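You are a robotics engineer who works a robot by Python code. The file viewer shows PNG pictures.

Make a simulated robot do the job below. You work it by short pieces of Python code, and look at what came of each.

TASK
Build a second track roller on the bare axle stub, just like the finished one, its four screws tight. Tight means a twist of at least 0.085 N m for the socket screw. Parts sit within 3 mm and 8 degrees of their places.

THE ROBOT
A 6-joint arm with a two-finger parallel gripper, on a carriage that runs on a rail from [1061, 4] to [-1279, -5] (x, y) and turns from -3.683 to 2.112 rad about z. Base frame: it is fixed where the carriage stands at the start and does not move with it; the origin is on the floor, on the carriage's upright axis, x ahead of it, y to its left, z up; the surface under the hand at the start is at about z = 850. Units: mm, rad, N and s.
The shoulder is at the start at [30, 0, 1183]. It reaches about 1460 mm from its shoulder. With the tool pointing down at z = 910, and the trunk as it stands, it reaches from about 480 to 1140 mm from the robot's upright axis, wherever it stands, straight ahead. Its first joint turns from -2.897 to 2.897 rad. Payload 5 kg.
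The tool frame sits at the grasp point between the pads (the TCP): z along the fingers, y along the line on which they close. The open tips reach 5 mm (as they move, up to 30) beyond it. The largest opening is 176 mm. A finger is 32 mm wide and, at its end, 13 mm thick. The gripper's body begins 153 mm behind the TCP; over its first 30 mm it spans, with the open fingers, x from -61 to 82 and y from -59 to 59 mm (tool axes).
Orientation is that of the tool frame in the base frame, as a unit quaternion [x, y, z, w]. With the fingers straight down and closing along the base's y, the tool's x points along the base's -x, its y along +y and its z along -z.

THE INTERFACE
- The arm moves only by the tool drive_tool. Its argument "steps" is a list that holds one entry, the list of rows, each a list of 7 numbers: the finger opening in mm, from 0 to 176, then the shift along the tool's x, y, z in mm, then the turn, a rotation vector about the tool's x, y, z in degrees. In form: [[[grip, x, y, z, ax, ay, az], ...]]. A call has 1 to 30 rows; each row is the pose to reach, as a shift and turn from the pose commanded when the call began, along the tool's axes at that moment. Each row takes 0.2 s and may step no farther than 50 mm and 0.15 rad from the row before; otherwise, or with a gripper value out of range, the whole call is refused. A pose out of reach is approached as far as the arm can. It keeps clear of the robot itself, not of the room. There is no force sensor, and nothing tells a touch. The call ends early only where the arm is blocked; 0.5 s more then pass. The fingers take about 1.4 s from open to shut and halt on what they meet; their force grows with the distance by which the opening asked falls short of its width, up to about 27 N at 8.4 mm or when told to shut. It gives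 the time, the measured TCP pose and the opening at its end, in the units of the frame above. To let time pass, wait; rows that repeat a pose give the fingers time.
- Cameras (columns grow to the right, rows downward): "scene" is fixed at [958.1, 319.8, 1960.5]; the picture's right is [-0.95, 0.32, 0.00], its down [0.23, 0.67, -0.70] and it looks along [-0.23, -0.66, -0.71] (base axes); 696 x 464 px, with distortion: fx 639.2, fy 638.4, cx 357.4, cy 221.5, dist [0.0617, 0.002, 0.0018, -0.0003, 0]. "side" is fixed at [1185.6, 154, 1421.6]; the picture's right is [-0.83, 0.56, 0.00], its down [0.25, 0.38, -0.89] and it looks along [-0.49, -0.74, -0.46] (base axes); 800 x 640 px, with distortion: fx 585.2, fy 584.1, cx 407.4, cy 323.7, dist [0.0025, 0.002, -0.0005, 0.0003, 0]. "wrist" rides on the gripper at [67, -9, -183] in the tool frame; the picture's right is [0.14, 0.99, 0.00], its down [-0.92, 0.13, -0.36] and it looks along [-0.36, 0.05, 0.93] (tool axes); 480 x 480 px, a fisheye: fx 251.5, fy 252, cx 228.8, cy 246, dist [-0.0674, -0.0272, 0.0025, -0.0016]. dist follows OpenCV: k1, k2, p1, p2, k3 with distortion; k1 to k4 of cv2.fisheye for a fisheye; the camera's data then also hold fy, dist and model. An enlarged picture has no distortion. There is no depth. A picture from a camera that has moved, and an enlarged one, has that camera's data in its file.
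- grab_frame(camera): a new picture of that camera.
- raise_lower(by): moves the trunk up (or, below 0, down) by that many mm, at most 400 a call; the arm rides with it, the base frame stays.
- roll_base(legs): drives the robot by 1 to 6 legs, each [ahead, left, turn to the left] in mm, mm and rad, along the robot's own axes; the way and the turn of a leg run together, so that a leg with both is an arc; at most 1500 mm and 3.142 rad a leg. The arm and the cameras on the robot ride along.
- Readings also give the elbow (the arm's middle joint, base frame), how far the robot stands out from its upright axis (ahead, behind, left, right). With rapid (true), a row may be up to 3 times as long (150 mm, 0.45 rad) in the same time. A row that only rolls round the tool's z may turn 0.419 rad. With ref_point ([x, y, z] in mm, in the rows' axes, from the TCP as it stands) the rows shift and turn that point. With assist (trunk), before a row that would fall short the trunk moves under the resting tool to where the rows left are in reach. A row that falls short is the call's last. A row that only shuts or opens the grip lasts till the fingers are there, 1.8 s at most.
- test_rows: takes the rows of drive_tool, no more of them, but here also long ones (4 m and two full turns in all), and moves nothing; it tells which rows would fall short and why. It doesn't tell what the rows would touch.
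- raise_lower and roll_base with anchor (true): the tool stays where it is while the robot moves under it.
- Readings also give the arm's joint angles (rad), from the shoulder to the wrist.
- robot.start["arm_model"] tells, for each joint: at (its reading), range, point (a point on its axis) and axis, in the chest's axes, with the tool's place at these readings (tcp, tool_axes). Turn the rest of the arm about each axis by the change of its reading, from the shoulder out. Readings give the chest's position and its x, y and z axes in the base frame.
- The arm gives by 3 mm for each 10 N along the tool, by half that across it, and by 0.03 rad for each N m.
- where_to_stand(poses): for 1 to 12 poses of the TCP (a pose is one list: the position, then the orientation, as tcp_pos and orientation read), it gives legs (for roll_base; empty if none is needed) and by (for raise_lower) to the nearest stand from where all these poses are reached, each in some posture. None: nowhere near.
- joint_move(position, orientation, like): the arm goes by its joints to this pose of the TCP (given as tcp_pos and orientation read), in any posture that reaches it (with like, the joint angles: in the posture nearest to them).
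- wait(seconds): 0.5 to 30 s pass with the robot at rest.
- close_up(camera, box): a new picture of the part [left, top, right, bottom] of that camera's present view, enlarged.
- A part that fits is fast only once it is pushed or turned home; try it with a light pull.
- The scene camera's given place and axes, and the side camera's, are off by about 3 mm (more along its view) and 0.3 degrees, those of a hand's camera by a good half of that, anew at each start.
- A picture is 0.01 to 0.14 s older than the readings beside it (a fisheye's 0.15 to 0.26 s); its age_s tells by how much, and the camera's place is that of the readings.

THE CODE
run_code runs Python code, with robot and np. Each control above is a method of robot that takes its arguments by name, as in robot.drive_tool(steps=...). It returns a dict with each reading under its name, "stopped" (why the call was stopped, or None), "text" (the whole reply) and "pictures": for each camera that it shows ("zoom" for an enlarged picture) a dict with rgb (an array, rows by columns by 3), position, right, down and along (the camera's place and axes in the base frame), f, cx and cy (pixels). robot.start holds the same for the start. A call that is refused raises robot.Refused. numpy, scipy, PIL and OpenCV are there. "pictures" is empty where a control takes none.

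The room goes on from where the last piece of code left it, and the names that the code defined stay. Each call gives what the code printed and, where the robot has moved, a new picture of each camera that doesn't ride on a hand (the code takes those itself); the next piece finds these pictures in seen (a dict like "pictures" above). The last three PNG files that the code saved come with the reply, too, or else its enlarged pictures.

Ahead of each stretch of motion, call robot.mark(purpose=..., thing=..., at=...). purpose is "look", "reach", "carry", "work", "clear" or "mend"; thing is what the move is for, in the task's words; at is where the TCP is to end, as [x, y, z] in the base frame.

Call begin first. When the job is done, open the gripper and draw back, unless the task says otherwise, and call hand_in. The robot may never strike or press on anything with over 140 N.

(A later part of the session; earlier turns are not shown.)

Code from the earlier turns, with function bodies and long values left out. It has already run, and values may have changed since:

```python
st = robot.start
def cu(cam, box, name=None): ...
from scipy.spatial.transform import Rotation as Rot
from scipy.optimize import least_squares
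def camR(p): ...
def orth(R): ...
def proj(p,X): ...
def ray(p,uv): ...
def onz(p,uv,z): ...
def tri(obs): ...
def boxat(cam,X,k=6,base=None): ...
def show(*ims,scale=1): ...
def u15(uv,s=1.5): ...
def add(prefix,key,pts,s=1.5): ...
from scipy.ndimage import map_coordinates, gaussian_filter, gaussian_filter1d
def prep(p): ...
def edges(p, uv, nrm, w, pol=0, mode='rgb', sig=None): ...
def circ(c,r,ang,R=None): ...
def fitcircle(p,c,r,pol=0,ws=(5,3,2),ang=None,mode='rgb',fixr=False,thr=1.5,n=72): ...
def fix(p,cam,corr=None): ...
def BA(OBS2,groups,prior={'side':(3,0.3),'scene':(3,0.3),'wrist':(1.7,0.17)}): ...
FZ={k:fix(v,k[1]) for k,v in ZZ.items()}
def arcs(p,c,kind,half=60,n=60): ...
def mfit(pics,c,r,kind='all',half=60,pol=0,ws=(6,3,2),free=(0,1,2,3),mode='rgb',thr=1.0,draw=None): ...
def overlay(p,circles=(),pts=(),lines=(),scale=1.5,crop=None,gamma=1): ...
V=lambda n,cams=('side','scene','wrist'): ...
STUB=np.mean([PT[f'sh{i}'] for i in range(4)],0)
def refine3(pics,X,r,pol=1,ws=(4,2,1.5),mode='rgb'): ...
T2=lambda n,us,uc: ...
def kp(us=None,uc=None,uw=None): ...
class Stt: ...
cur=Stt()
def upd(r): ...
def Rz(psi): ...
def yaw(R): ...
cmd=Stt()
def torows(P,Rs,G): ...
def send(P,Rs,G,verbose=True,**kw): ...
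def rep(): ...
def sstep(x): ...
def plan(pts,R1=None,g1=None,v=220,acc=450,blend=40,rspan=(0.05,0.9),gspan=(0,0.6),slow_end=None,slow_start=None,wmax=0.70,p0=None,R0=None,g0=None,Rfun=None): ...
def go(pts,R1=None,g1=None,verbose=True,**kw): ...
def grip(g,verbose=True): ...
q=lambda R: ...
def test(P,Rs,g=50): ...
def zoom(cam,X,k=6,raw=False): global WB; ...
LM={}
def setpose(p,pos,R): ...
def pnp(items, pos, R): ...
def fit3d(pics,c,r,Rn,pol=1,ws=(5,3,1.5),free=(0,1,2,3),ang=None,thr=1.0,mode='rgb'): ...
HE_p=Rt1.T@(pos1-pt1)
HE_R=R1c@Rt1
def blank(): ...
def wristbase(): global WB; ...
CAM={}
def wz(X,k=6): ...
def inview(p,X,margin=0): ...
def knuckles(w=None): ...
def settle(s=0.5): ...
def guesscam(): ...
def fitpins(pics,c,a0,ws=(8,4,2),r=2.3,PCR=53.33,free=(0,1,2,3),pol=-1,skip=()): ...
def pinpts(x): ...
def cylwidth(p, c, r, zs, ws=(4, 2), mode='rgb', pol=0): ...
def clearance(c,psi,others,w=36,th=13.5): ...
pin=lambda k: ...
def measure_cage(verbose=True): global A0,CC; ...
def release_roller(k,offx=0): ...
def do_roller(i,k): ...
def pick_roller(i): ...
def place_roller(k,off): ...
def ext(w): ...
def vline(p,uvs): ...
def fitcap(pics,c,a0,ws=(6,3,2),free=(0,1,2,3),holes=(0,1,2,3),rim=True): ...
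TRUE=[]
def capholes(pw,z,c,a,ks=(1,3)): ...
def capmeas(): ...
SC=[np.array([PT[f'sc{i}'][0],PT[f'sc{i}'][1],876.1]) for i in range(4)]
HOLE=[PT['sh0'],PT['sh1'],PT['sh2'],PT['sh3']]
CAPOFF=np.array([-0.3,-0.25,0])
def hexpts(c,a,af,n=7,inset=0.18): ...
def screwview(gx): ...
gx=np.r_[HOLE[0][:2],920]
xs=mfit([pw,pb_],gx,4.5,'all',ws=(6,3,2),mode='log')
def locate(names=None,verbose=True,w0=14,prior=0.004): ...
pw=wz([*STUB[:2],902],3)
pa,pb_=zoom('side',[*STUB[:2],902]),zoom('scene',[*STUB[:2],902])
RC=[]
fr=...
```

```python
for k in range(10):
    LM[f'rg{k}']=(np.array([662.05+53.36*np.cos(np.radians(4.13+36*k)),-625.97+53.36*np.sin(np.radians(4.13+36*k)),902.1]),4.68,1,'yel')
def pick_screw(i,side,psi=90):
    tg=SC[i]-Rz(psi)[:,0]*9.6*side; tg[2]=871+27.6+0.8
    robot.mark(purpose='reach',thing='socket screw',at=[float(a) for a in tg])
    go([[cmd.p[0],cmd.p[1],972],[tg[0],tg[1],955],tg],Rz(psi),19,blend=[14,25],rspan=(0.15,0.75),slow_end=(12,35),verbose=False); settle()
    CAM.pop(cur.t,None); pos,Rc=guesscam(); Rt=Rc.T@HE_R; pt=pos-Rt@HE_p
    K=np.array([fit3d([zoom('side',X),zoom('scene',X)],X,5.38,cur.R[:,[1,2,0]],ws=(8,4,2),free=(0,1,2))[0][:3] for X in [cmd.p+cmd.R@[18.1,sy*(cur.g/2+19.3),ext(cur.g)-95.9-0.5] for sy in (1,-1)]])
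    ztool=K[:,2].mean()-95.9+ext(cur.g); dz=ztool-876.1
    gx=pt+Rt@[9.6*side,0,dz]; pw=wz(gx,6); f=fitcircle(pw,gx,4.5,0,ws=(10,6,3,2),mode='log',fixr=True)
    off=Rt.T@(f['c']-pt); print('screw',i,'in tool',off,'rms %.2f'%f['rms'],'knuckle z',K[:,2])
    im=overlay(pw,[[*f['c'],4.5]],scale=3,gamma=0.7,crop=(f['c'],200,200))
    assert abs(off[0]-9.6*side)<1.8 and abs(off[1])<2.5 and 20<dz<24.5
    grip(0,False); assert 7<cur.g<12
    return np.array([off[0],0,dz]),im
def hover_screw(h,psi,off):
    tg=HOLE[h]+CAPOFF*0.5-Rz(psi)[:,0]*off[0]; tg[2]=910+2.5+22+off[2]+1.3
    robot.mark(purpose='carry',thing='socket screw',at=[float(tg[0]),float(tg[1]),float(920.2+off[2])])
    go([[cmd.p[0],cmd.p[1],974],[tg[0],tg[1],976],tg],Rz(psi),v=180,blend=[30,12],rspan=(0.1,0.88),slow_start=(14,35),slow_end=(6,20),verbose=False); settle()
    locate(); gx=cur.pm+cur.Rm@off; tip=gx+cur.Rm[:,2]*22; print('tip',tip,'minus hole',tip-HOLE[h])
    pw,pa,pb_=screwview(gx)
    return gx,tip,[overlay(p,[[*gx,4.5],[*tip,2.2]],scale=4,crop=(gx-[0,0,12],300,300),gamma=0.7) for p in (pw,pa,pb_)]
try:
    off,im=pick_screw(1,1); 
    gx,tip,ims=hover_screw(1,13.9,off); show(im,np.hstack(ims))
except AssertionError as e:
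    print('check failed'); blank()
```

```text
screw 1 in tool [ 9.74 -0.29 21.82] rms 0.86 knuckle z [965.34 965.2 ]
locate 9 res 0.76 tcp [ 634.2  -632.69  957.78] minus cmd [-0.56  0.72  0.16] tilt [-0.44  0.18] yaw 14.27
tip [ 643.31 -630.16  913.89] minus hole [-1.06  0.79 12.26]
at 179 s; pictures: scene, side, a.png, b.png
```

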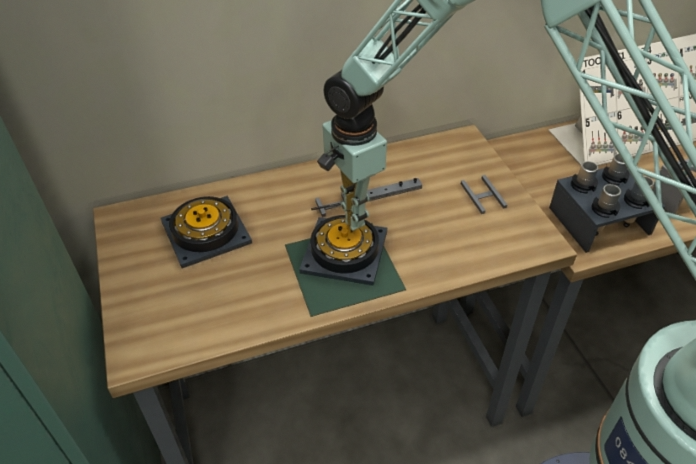

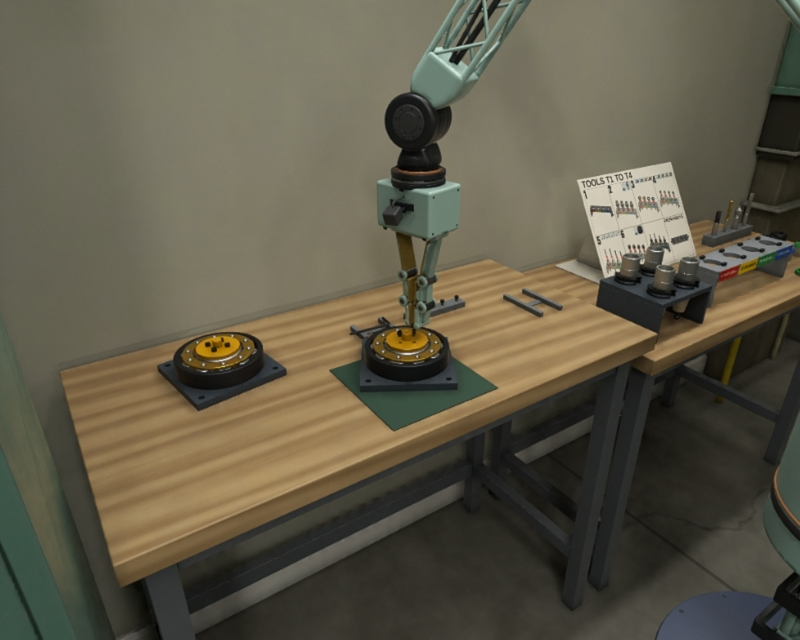

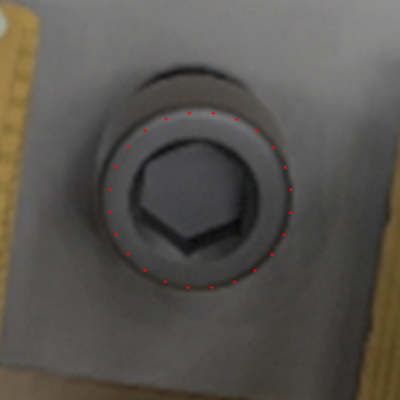

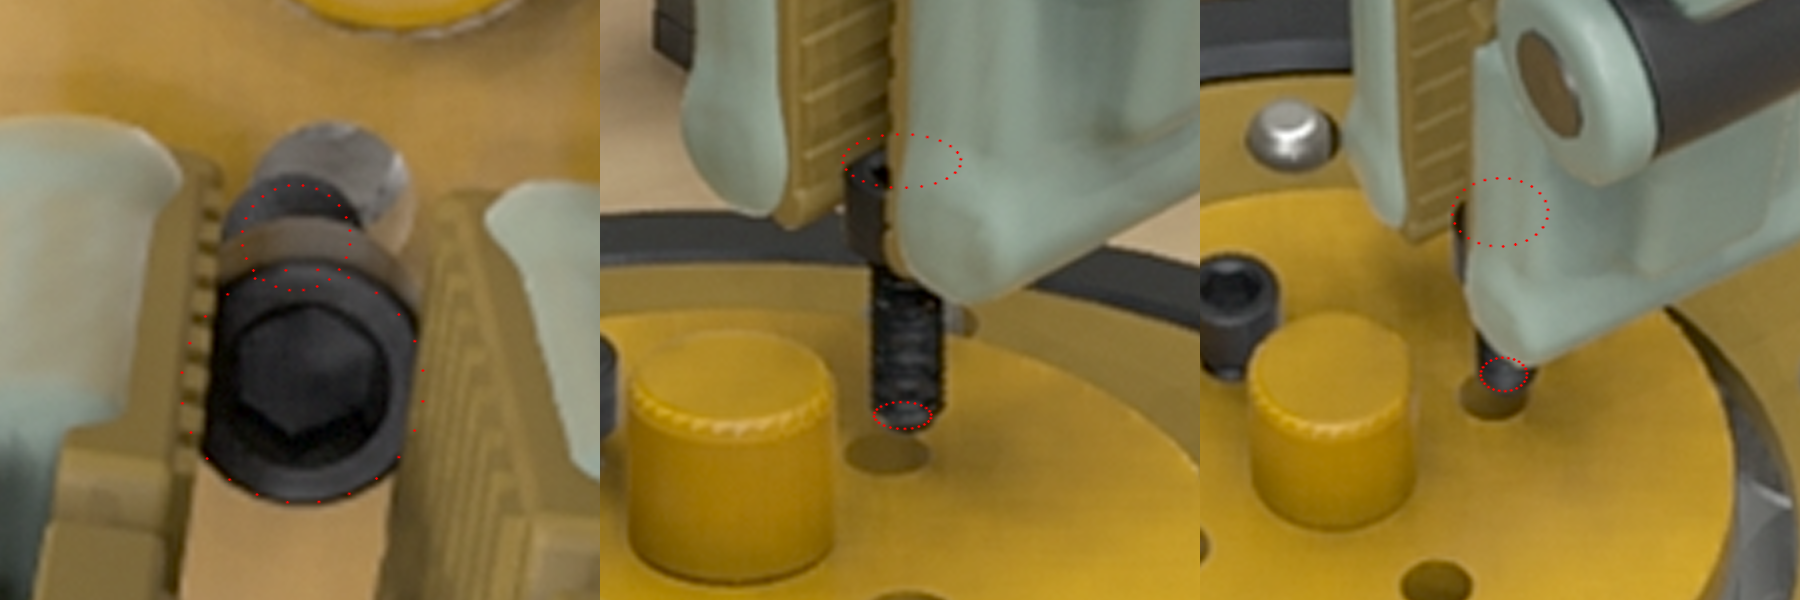

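```python
def tipcheck(h,off):
    locate(verbose=False); gx=cur.pm+cur.Rm@off; tip=gx+cur.Rm[:,2]*22
    pa=zoom('side',gx); lat=cylwidth(pa,tip,2.85,np.linspace(max(tip[2]+1.5,912.5),max(tip[2]+1.5,912.5)+3,15),ws=(5,2),pol=1)
    d=np.r_[tip[:2]-pa['position'][:2],0]; d/=np.linalg.norm(d); t=np.array([-d[1],d[0],0])
    if abs(lat[1]-2.85)<0.25: tip=tip+t*lat[0]
    print('tip minus hole',tip-HOLE[h],'z %.2f'%tip[2],'side lat',lat,'tool err',cur.pm-cmd.p,'n',cur.nlm)
    return gx,tip
def views(gx,tip): return np.hstack([overlay(p,[[*gx,4.5],[*tip,2.2]],scale=3,crop=(gx-[0,0,10],200,220),gamma=0.7) for p in screwview(gx)])
def enter_screw(h,off,tip):
    for it in range(3):
        e=(HOLE[h]+CAPOFF*0.5-tip)[:2]
        if np.linalg.norm(e)<0.55: break
        go([cmd.p+[0.75*e[0],0.75*e[1],min(0,911.3-tip[2])]],v=8,verbose=False); settle(); gx,tip=tipcheck(h,off)
    else: raise AssertionError
    go([cmd.p+[0,0,907-tip[2]]],v=9,verbose=False); settle(); z0=tip[2]; gx,tip=tipcheck(h,off)
    assert tip[2]<908
    e=(HOLE[h]-tip)[:2]
    p0=cmd.p+[0.5*e[0],0.5*e[1],0]
    go([p0+[0,0,-2],p0+[0,0,898.2-tip[2]-0.7]],v=10,blend=1,verbose=False); settle(); gx,tip=tipcheck(h,off)
    return gx,tip
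def release_screw(h):
    robot.mark(purpose='clear',thing='socket screw',at=[float(cmd.p[0]),float(cmd.p[1]),965])
    grip(19,False); locate(verbose=False); gx=np.r_[HOLE[h][:2],920.2]; pw,pa,pb_=screwview(gx)
    xs=mfit([pw,pb_,pa],gx,4.5,'all',ws=(6,3,2),mode='log'); print('head',xs)
    return np.hstack([overlay(p,[[*gx,4.6]],scale=3,crop=(gx,200,160),gamma=0.7) for p in (pw,pa,pb_)])
ims=[]
try:
    gx,tip=tipcheck(1,off); gx,tip=enter_screw(1,off,tip); ims.append(views(gx,tip))
    assert tip[2]<899.3
    ims.append(release_screw(1))
except AssertionError: print('check failed'); ims.append(views(gx,tip))
show(*ims)
```

```text
tip minus hole [-1.37  1.   12.24] z 913.87 side lat (np.float64(-0.37), np.float64(2.83)) tool err [-0.57  0.72  0.14] n 9
tip minus hole [-1.63 -0.04  9.65] z 911.28 side lat (np.float64(-0.38), np.float64(2.84)) tool err [-1.66  0.82  0.15] n 8
tip minus hole [0.14 0.47 9.62] z 911.25 side lat (np.float64(-0.4), np.float64(2.85)) tool err [-1.02  1.34  0.11] n 10
tip minus hole [ 0.08 -0.85  9.63] z 911.26 side lat (np.float64(0.01), np.float64(3.21)) tool err [-1.2   0.68  0.11] n 10
check failed
at 182 s; pictures: scene, side, a.png
```

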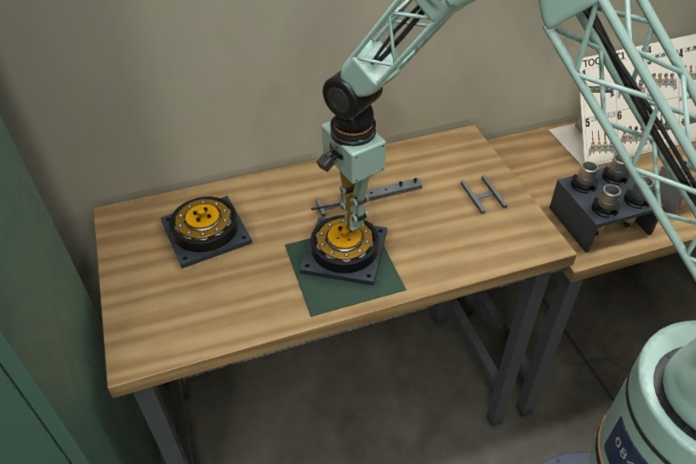

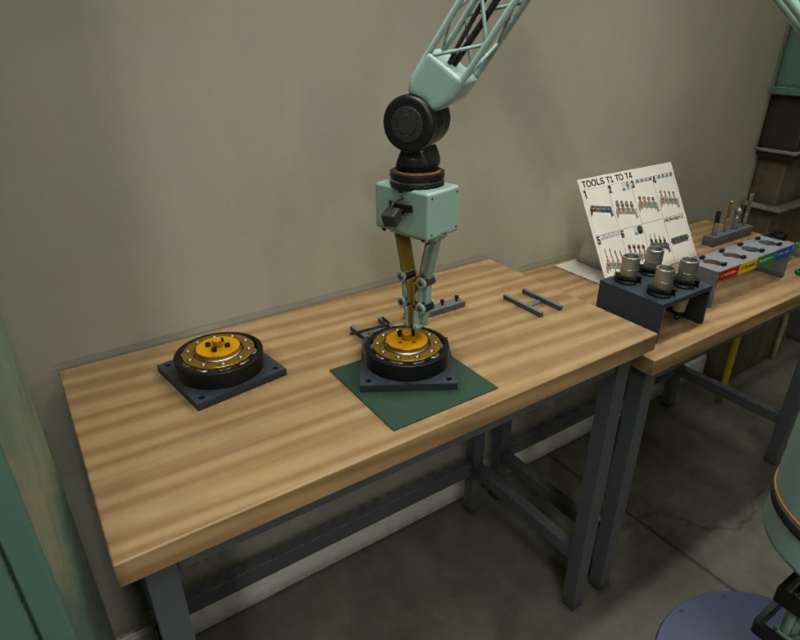

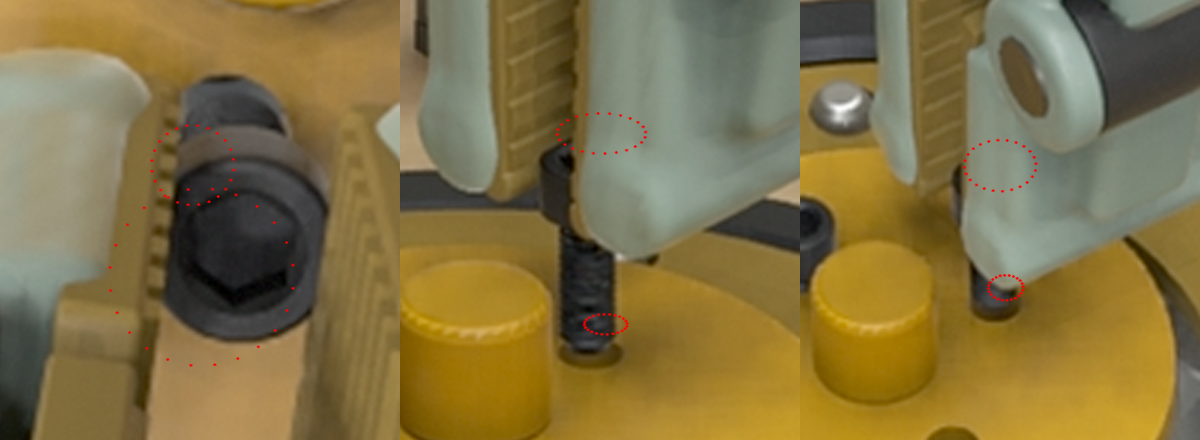

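```python
def sink_screw(h,off,tip):
    go([cmd.p+[0,0,907-tip[2]]],v=9,verbose=False); settle(); gx,tip=tipcheck(h,off)
    assert tip[2]<908
    e=(HOLE[h]-tip)[:2]
    p0=cmd.p+[0.5*e[0],0.5*e[1],0]
    go([p0+[0,0,-2],p0+[0,0,898.2-tip[2]-0.7]],v=10,blend=1,verbose=False); settle(); gx,tip=tipcheck(h,off)
    return gx,tip
ims=[]
try:
    gx,tip=tipcheck(1,off); gx,tip=sink_screw(1,off,tip); ims.append(views(gx,tip))
    assert tip[2]<899.3
    ims.append(release_screw(1))
except AssertionError: print('check failed'); gx,tip=tipcheck(1,off); ims.append(views(gx,tip))
show(*ims)
```

```text
tip minus hole [ 0.09 -0.85  9.63] z 911.26 side lat (np.float64(0.0), np.float64(3.22)) tool err [-1.19  0.68  0.12] n 9
tip minus hole [ 0.34 -0.24  4.55] z 906.18 side lat (np.float64(0.14), np.float64(3.24)) tool err [-0.85  1.37 -0.69] n 9
tip minus hole [ 0.77 -0.32 -2.66] z 898.97 side lat (np.float64(0.69), np.float64(2.94)) tool err [-0.8   1.42  0.78] n 9
head (array([ 644.5 , -631.09,  919.52,    4.75]), 0.45, 277)
at 186 s; pictures: scene, side, a.png, b.png
```

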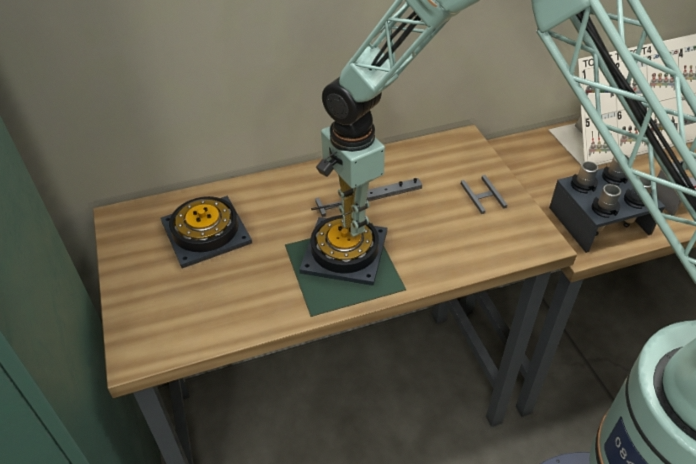

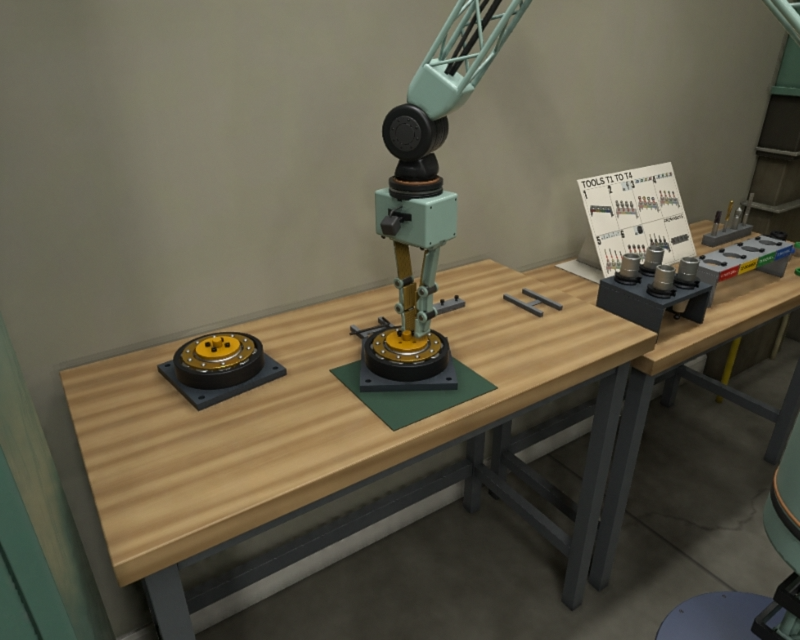

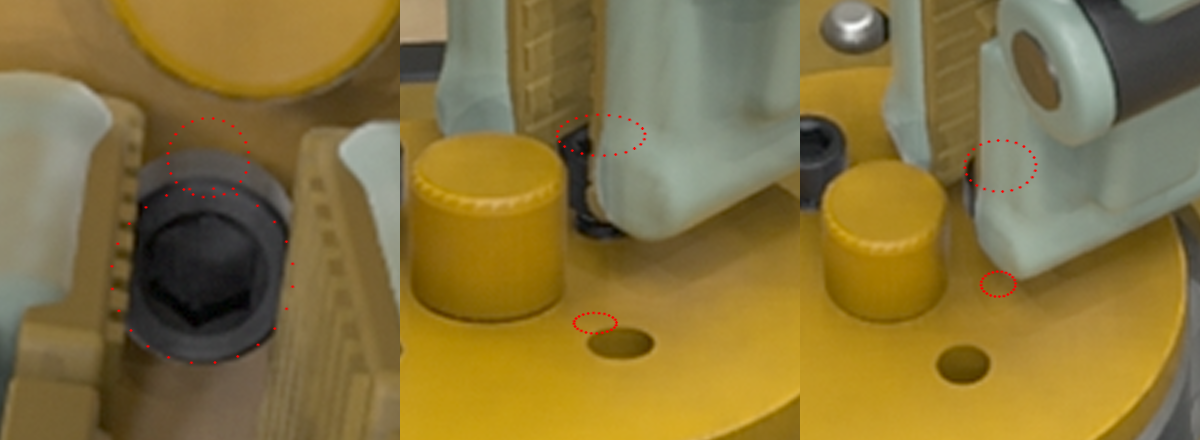

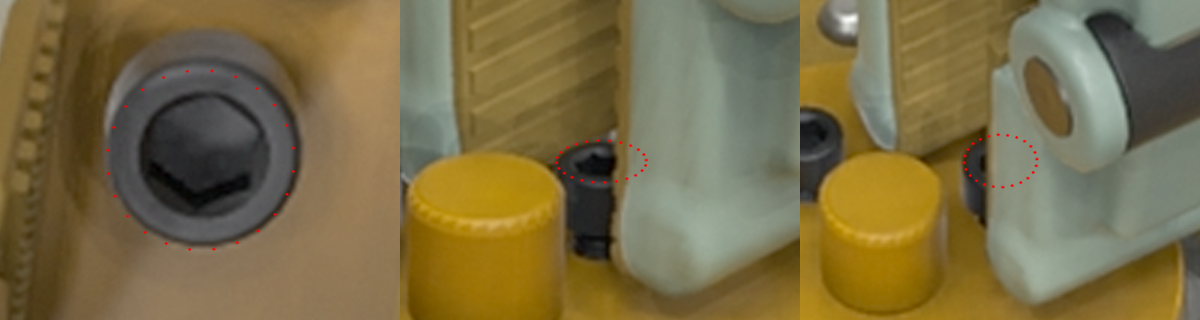

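```python
def bias(psi): return np.array([0.15,1.14,0])+Rz(psi)@[-1.2,-0.15,0]
def hover_screw(h,psi,off):
    tg=HOLE[h]+CAPOFF*0.5-Rz(psi)[:,0]*off[0]-bias(psi); tg[2]=910+2+22+off[2]+0.8
    robot.mark(purpose='carry',thing='socket screw',at=[float(tg[0]),float(tg[1]),float(920.2+off[2])])
    go([[cmd.p[0],cmd.p[1],974],[tg[0],tg[1],976],tg],Rz(psi),v=180,blend=[30,12],rspan=(0.1,0.88),slow_start=(14,35),slow_end=(6,15),verbose=False); settle()
    return tipcheck(h,off)
def enter_screw(h,off,tip):
    for it in range(3):
        e=(HOLE[h]+CAPOFF*0.5-tip)[:2]
        if np.linalg.norm(e)<0.75: break
        go([cmd.p+[0.7*e[0],0.7*e[1],min(0,911.3-tip[2])]],v=8,verbose=False); settle(); gx,tip=tipcheck(h,off)
    else: raise AssertionError
    return sink_screw(h,off,tip)
ims=[]
try:
    off,im=pick_screw(2,-1); ims.append(im)
    gx,tip=hover_screw(3,13.9,off); ims.append(views(gx,tip))
except AssertionError: print('check failed'); ims.append(wz(SC[2],6)['rgb'])
show(*ims)
```

```text
screw 2 in tool [-9.02  0.17 22.67] rms 1.03 knuckle z [966.08 966.14]
tip minus hole [ 0.13 -0.4   9.19] z 910.82 side lat (np.float64(-0.16), np.float64(1.49)) tool err [-0.43  0.55 -2.04] n 7
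at 196 s; pictures: scene, side, a.png, b.png
```

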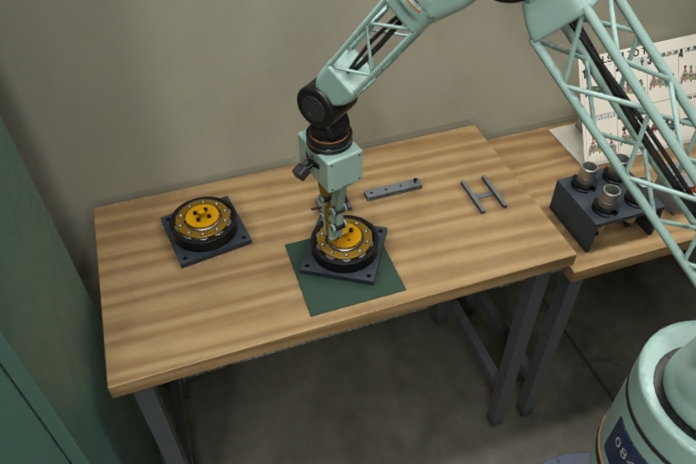

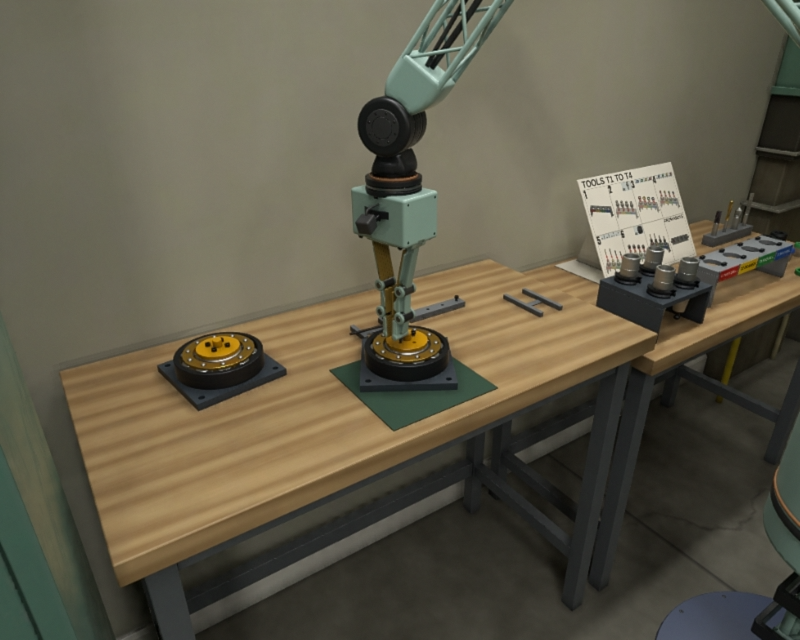

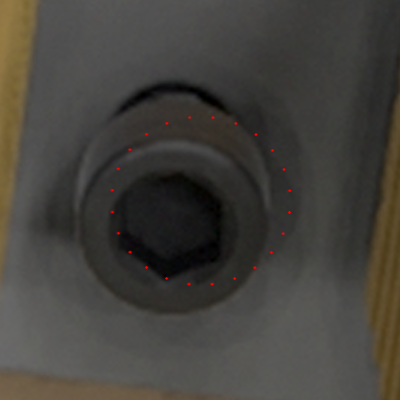

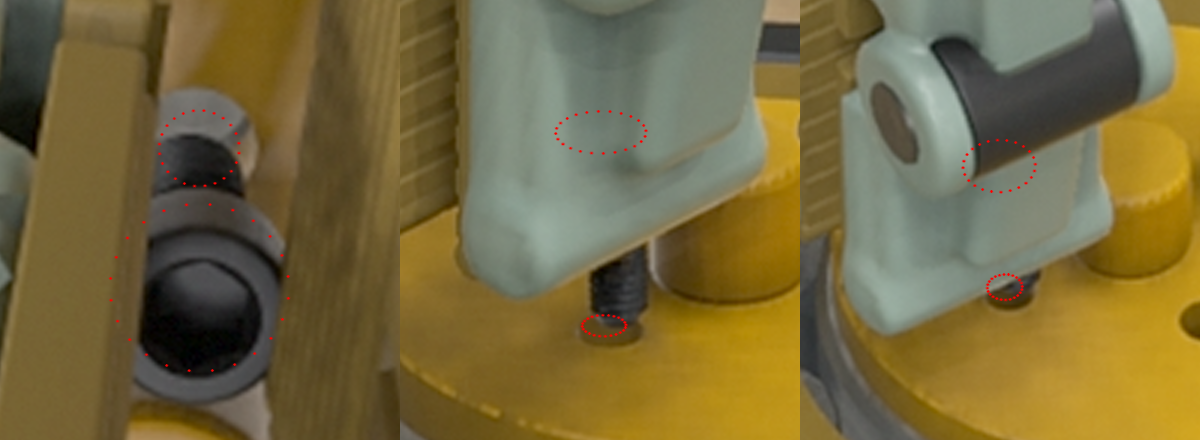

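```python
def findhead(pw,gx,rng=2.5,Rm=None):
    g=np.log(prep(pw).mean(-1)+8); ang=np.linspace(0,2*np.pi,48,endpoint=False)
    def score(c):
        S=lambda r:(lambda uv:map_coordinates(g,[uv[:,1],uv[:,0]],order=1))(proj(pw,circ(c,r,ang)))
        a,b,c_,d=S(2.95),S(3.5),S(4.25),S(4.7)
        return np.minimum(np.abs(b-a),0.25).mean()+np.clip(c_-d,-0.2,0.25).mean()-2*np.minimum(np.abs(b-c_),0.25).mean()
    best=np.array(gx,float)
    for rr,stp in ((rng,0.2),(0.25,0.04)):
        gr=np.arange(-rr,rr+1e-6,stp); C=[best+[dx,dy,0] for dx in gr for dy in gr]; sc=[score(c) for c in C]; best=C[int(np.argmax(sc))]
    return best,round(max(sc),3)
locate(verbose=False); gx=cur.pm+cur.Rm@off; pw=wz(gx,6); c,sc=findhead(pw,gx); print(cur.Rm.T@(c-cur.pm),sc)
off=np.array([(cur.Rm.T@(c-cur.pm))[0],0,off[2]]); gx,tip=tipcheck(3,off)
show(views(gx,tip))
```

```text
[-10.66  -0.01  22.68] 0.117
tip minus hole [-1.82 -0.55  9.2 ] z 910.83 side lat (np.float64(-0.43), np.float64(2.89)) tool err [-0.43  0.56 -2.05] n 7
at 196 s; pictures: a.png
```

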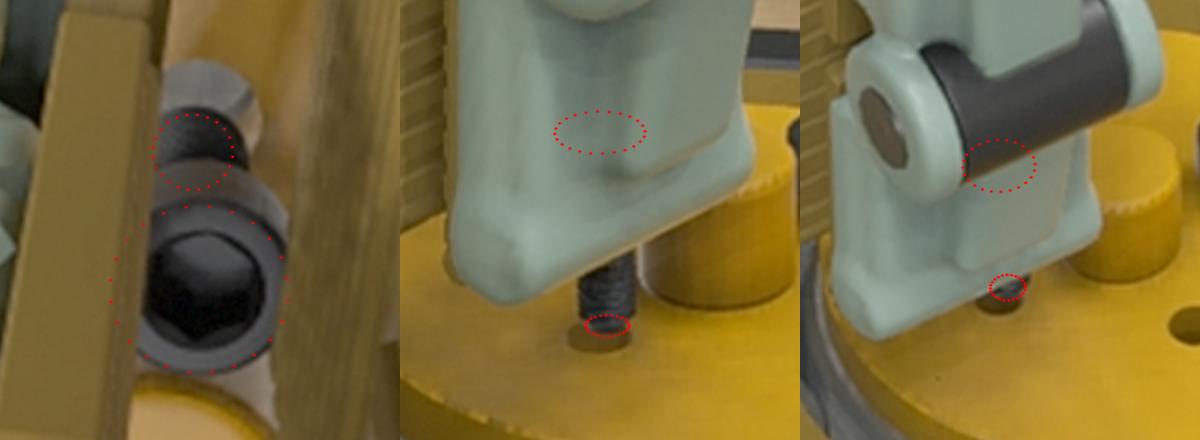

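```python
ims=[]
try:
    go([cmd.p+[1.3,0.35,0.2]],v=8,verbose=False); settle(); gx,tip=tipcheck(3,off)
    gx,tip=enter_screw(3,off,tip); ims.append(views(gx,tip))
    assert tip[2]<899.4
    ims.append(release_screw(3))
except AssertionError: print('check failed'); gx,tip=tipcheck(3,off); ims.append(views(gx,tip))
show(*ims)
```

```text
tip minus hole [-0.89 -0.86  9.14] z 910.77 side lat (np.float64(-0.49), np.float64(2.89)) tool err [-0.77 -0.12 -2.3 ] n 7
tip minus hole [-0.78 -0.73  9.77] z 911.39 side lat (np.float64(-0.53), np.float64(2.89)) tool err [-1.07 -0.22 -1.71] n 7
tip minus hole [-0.43  0.27  9.76] z 911.38 side lat (np.float64(-0.47), np.float64(2.9)) tool err [-1.18  0.39 -1.63] n 7
tip minus hole [-0.25 -0.04  5.84] z 907.47 side lat (np.float64(-0.34), np.float64(2.9)) tool err [-1.14  0.12 -1.16] n 7
tip minus hole [ 0.47 -0.15 -3.21] z 898.42 side lat (np.float64(0.18), np.float64(2.92)) tool err [-0.9   0.38 -0.26] n 7
head (array([ 680.31, -622.04,  922.46,    4.63]), 0.68, 231)
at 203 s; pictures: scene, side, a.png, b.png
```

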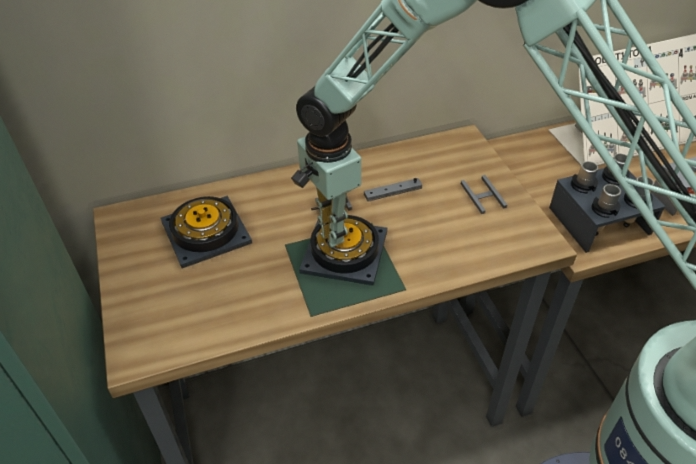

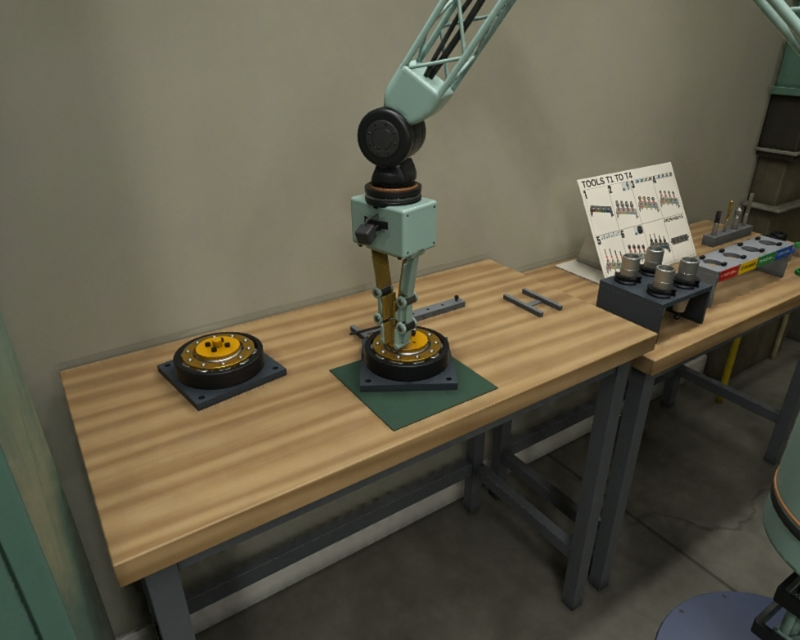

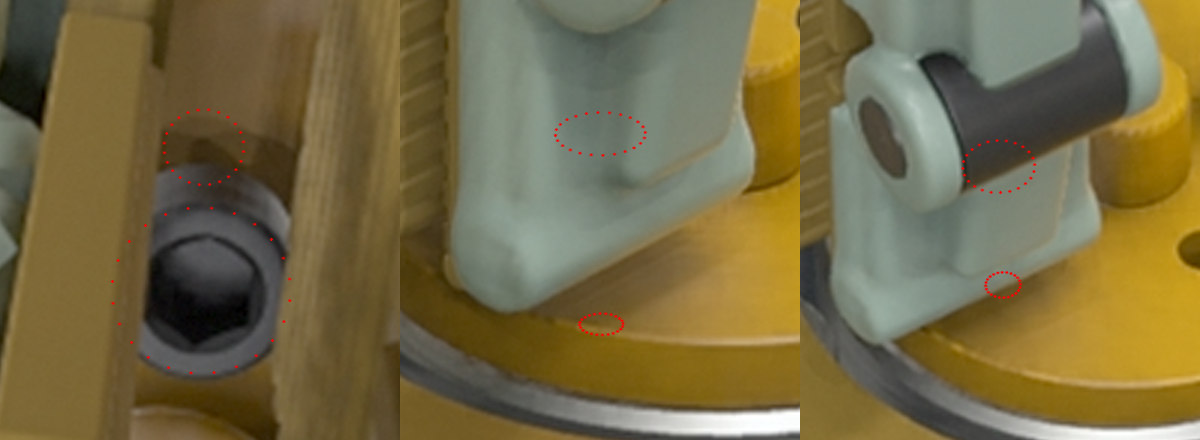

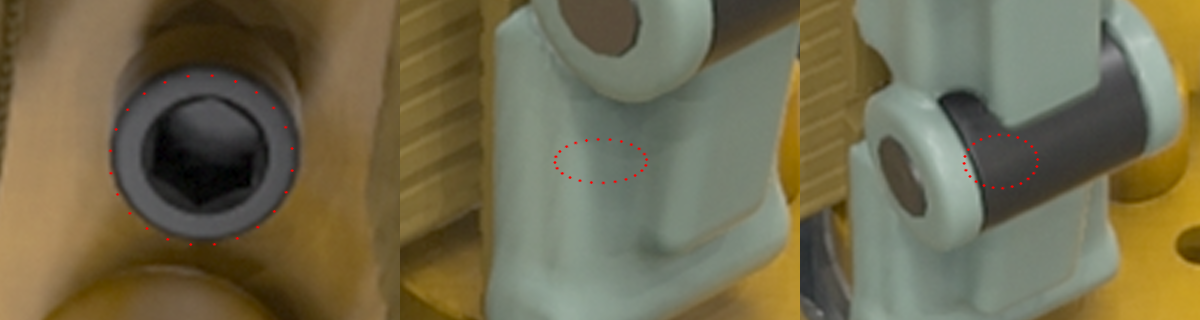

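```python
def pick_screw(i,side,psi=90):
    tg=SC[i]-Rz(psi)[:,0]*9.6*side-[0,0.3,0]; tg[2]=871+27.6+0.8
    robot.mark(purpose='reach',thing='socket screw',at=[float(a) for a in tg])
    go([[cmd.p[0],cmd.p[1],972],[tg[0],tg[1],955],tg],Rz(psi),19,blend=[14,25],rspan=(0.15,0.75),slow_end=(12,35),verbose=False); settle()
    CAM.pop(cur.t,None); pos,Rc=guesscam(); Rt=Rc.T@HE_R; pt=pos-Rt@HE_p
    K=np.array([fit3d([zoom('side',X),zoom('scene',X)],X,5.38,cur.R[:,[1,2,0]],ws=(8,4,2),free=(0,1,2))[0][:3] for X in [cmd.p+cmd.R@[18.1,sy*(cur.g/2+19.3),ext(cur.g)-95.9-0.5] for sy in (1,-1)]])
    ztool=K[:,2].mean()-95.9+ext(cur.g); dz=ztool-876.1
    gx=pt+Rt@[9.6*side,0,dz]; pw=wz(gx,6); c,sc=findhead(pw,gx,3)
    off=Rt.T@(c-pt); print('screw',i,'in tool',off,sc,'knuckle z',K[:,2])
    im=overlay(pw,[[*c,4.6]],scale=3,gamma=0.7,crop=(c,200,200))
    assert abs(off[0]-9.6*side)<2.2 and abs(off[1])<2.5 and 20<dz<24.5
    grip(0,False); assert 7<cur.g<12
    return np.array([off[0],0,dz]),im
ims=[]
try:
    off,im=pick_screw(3,-1); ims.append(im)
    # with the hand away: the three placed heads and the cap
    pa,pb_=zoom('side',[*STUB[:2],915]),zoom('scene',[*STUB[:2],915])
    for h in (0,1,3): print(h,mfit([pa,pb_],[*HOLE[h][:2],920],4.8,'far',70,ws=(5,3,2),pol=1,free=(2,3))[0])
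    xh=mfit([pa,pb_],[*HOLE[2][:2],910.1],3.37,pol=1,ws=(4,2),free=(0,1,2))[0]; print('cap hole',xh[:3]-HOLE[2])
    gx,tip=hover_screw(2,103.9,off); ims.append(views(gx,tip)); ims.append(pa['rgb'][200:420,250:550].repeat(3,0).repeat(3,1))
except AssertionError: print('check failed'); ims.append(wz(SC[3],6)['rgb'])
show(*ims)
```

```text
screw 3 in tool [-8.73  0.27 22.19] 0.073 knuckle z [965.6  965.67]
0 [ 666.1  -644.07  919.87    4.63]
1 [ 644.37 -630.95  919.92    4.56]
3 [ 679.24 -622.32  919.74    4.71]
cap hole [-0.52 -0.32  8.43]
tip minus hole [-0.48  0.35  9.72] z 911.35 side lat (np.float64(-0.04), np.float64(2.86)) tool err [-0.06  0.41 -1.46] n 8
at 212 s; pictures: scene, side, a.png, b.png, c.png
```

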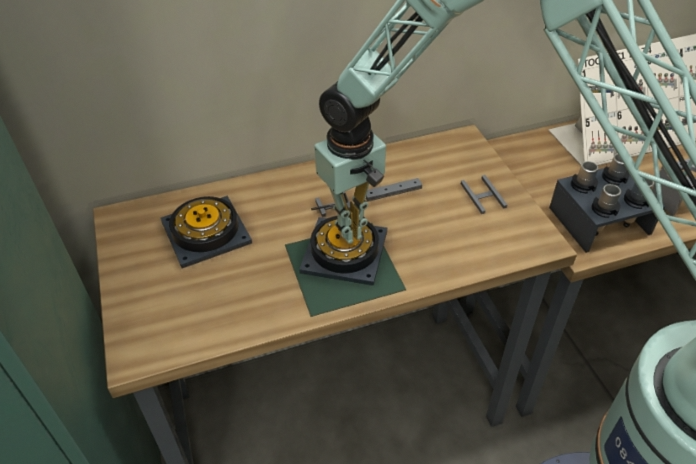

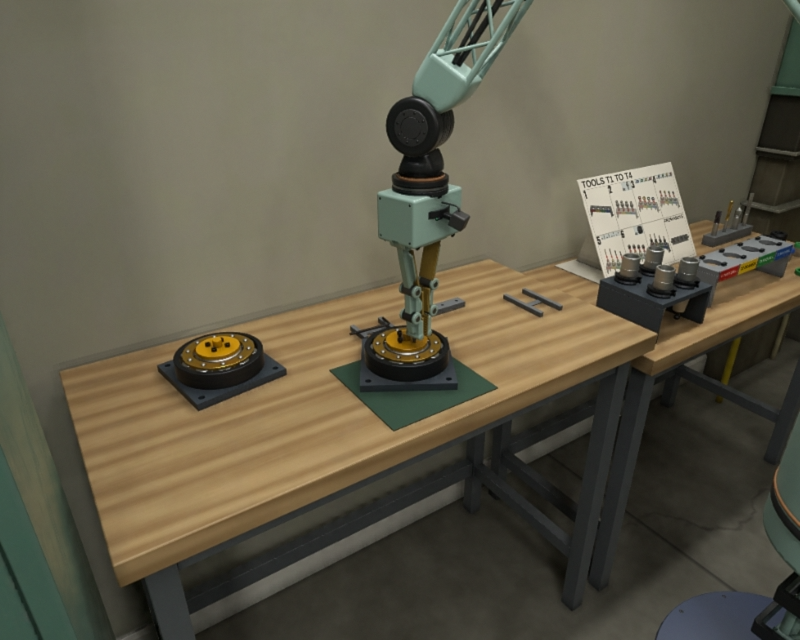

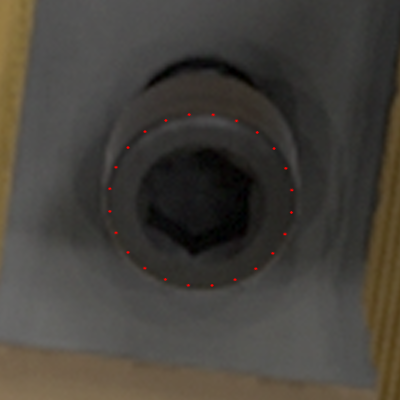

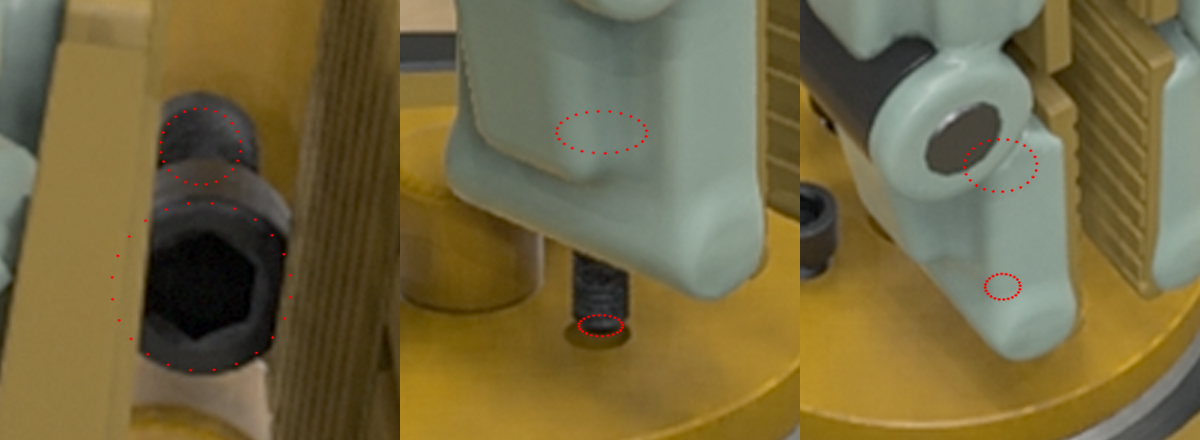

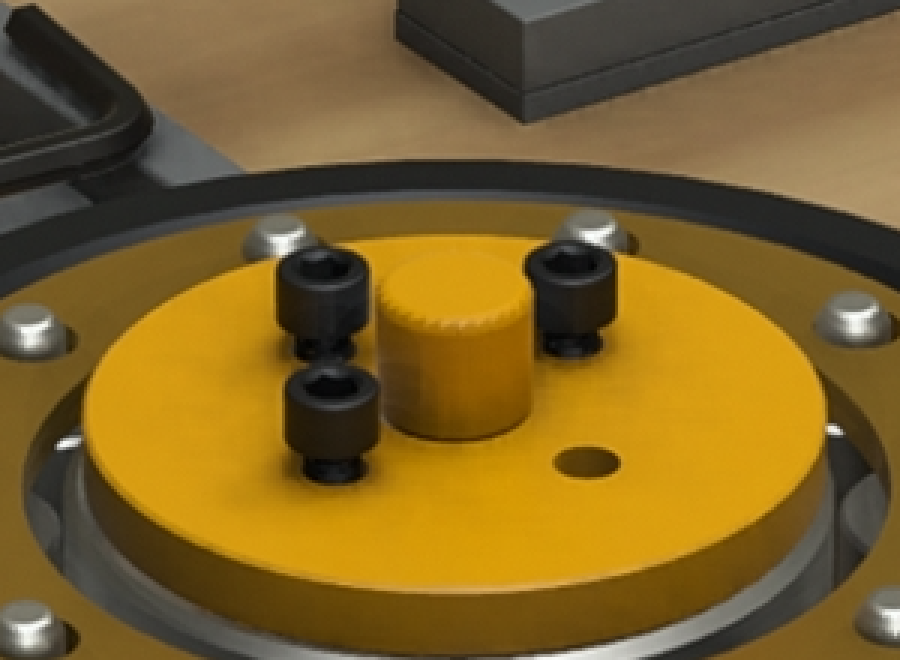

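```python
ims=[]
try:
    gx,tip=enter_screw(2,off,tip); ims.append(views(gx,tip))
    assert tip[2]<899.4
    ims.append(release_screw(2))
except AssertionError: print('check failed'); gx,tip=tipcheck(2,off); ims.append(views(gx,tip))
show(*ims)
```

```text
tip minus hole [-0.47  0.29  5.95] z 907.57 side lat (np.float64(-0.12), np.float64(2.82)) tool err [ 0.08  0.29 -0.88] n 8
tip minus hole [ 0.1   0.05 -3.18] z 898.45 side lat (np.float64(-0.46), np.float64(1.78)) tool err [0.33 0.3  0.06] n 8
head (array([ 657.63, -609.21,  920.52,    4.81]), 0.89, 271)
at 216 s; pictures: scene, side, a.png, b.png
```

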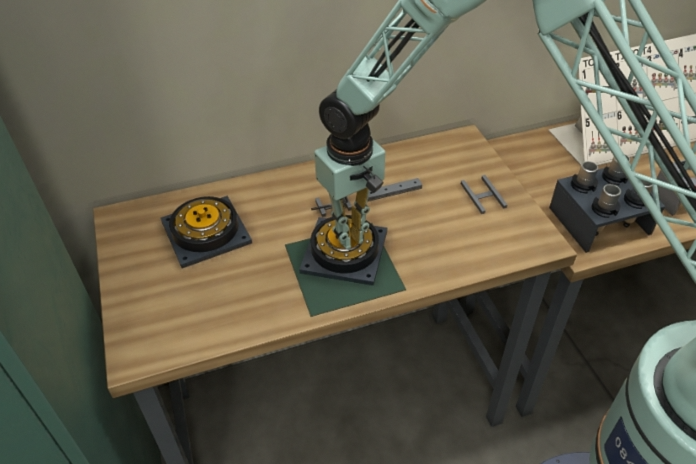

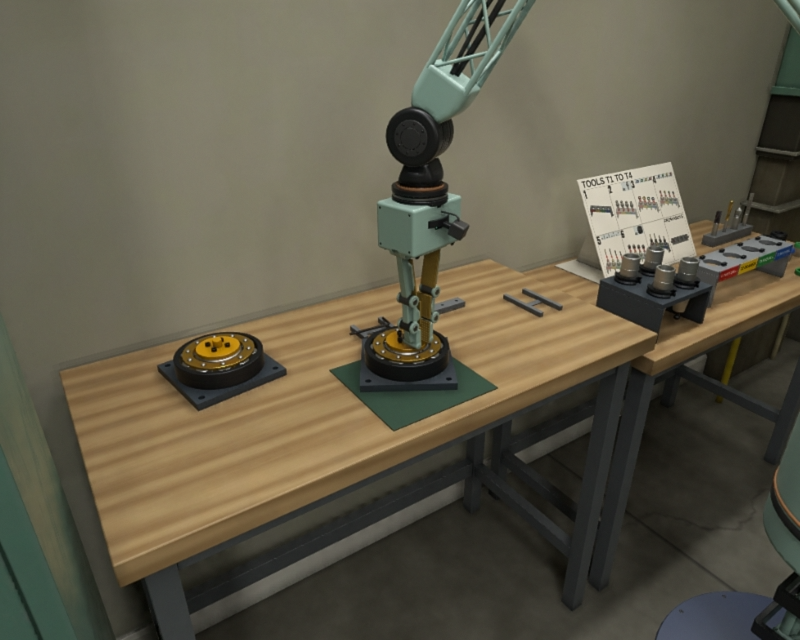

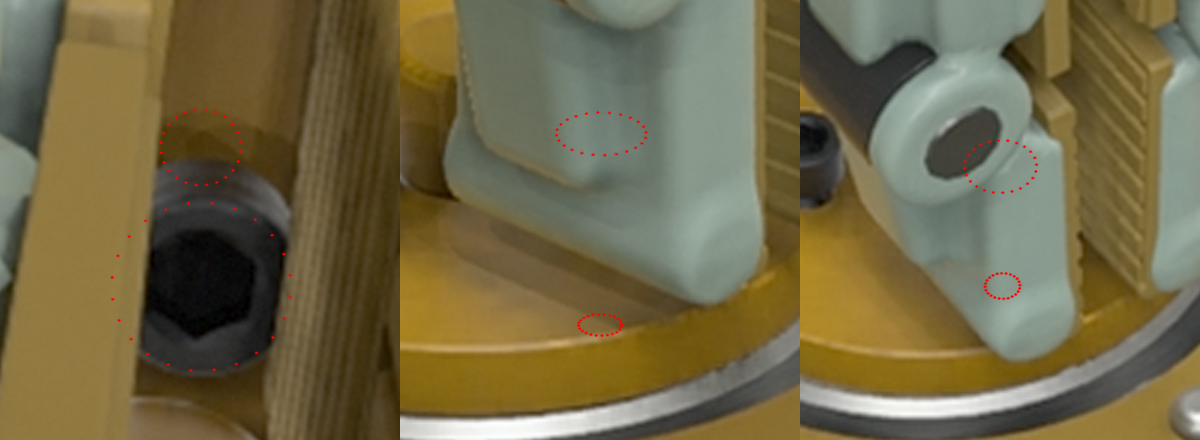

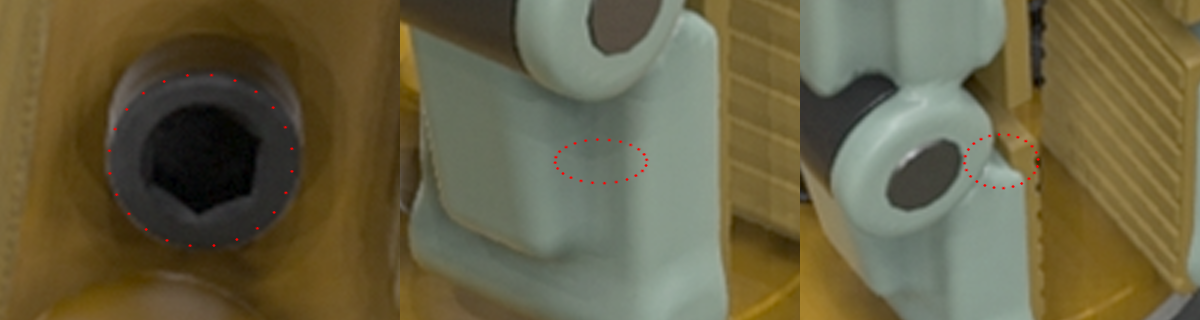

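```python
AM=st['arm_model']; JI=[0,1,3,4,5,6]
def fk(q,chest=np.array([195.1,1.4,1183.1])):
    R=np.eye(3); t=np.zeros(3); pts=[]
    for j in JI:
        ax=np.array(AM['axis'][j],float); ax/=np.linalg.norm(ax); p=np.array(AM['point'][j],float)
        pts.append(R@p+t+chest)
        Rj=Rot.from_rotvec(ax*(q[j]-AM['at'][j])).as_matrix(); t=t+R@(p-Rj@p); R=R@Rj
    return R@np.array(AM['tcp'])+t+chest,R@np.array(AM['tool_axes']).T,np.array(pts)
def ik(p,R,q0):
    def f(x):
        q=np.zeros(7); q[JI]=x; a,b,_=fk(q); return np.r_[a-p,300*Rot.from_matrix(b@R.T).as_rotvec()]
    s=least_squares(f,np.array(q0)[JI]); q=np.zeros(7); q[JI]=s.x; return q
def ikpath(P,Rs,q0=None):
    q=np.array(cur.q if q0 is None else q0); Q=[]
    for p,R in zip(P,Rs): q=ik(p,R,q); Q.append(q)
    return np.array(Q)
print(fk(cur.q)[0],cur.p)
pa,pb_=zoom('side',[480,-786,864]),zoom('scene',[480,-786,864])
HH=[]
for i in range(4):
    x,e,n=mfit([pa,pb_],[SC[i][0],SC[i][1],864.2],3.3,pol=1,ws=(4,2)); print(x,e); HH.append(x)
kw=FZ['key','wrist']; print('crossbar',onz(kw,u15([(485,268),(472,575),(588,290),(562,585)],3.5)+[140,100],854.2))
print('crossbar top',kp((893,478),(704,418)),kp((497,600),(272,512)))
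show(pa,scale=1.5)
```

```text
[ 655.52 -599.82  941.73] [ 655.  -600.5  942. ]
[ 538.88 -788.05  862.09    3.38] 0.27
[ 499.41 -786.02  864.17    3.61] 0.06
[ 459.5  -786.15  864.14    3.57] 0.07
[ 419.69 -786.14  864.25    3.57] 0.09
crossbar [[ 614.25 -793.19  854.2 ]
 [ 666.53 -792.52  854.2 ]
 [ 615.78 -777.84  854.2 ]
 [ 666.4  -778.76  854.2 ]]
crossbar top (array([ 610.33, -778.8 ,  851.91]), [np.float64(0.12493069556302737), np.float64(0.12493069556278594)]) (array([ 664.85, -768.89,  860.17]), [np.float64(2.9642594785200047), np.float64(2.964259478520198)])
at 216 s; pictures: a.png
```

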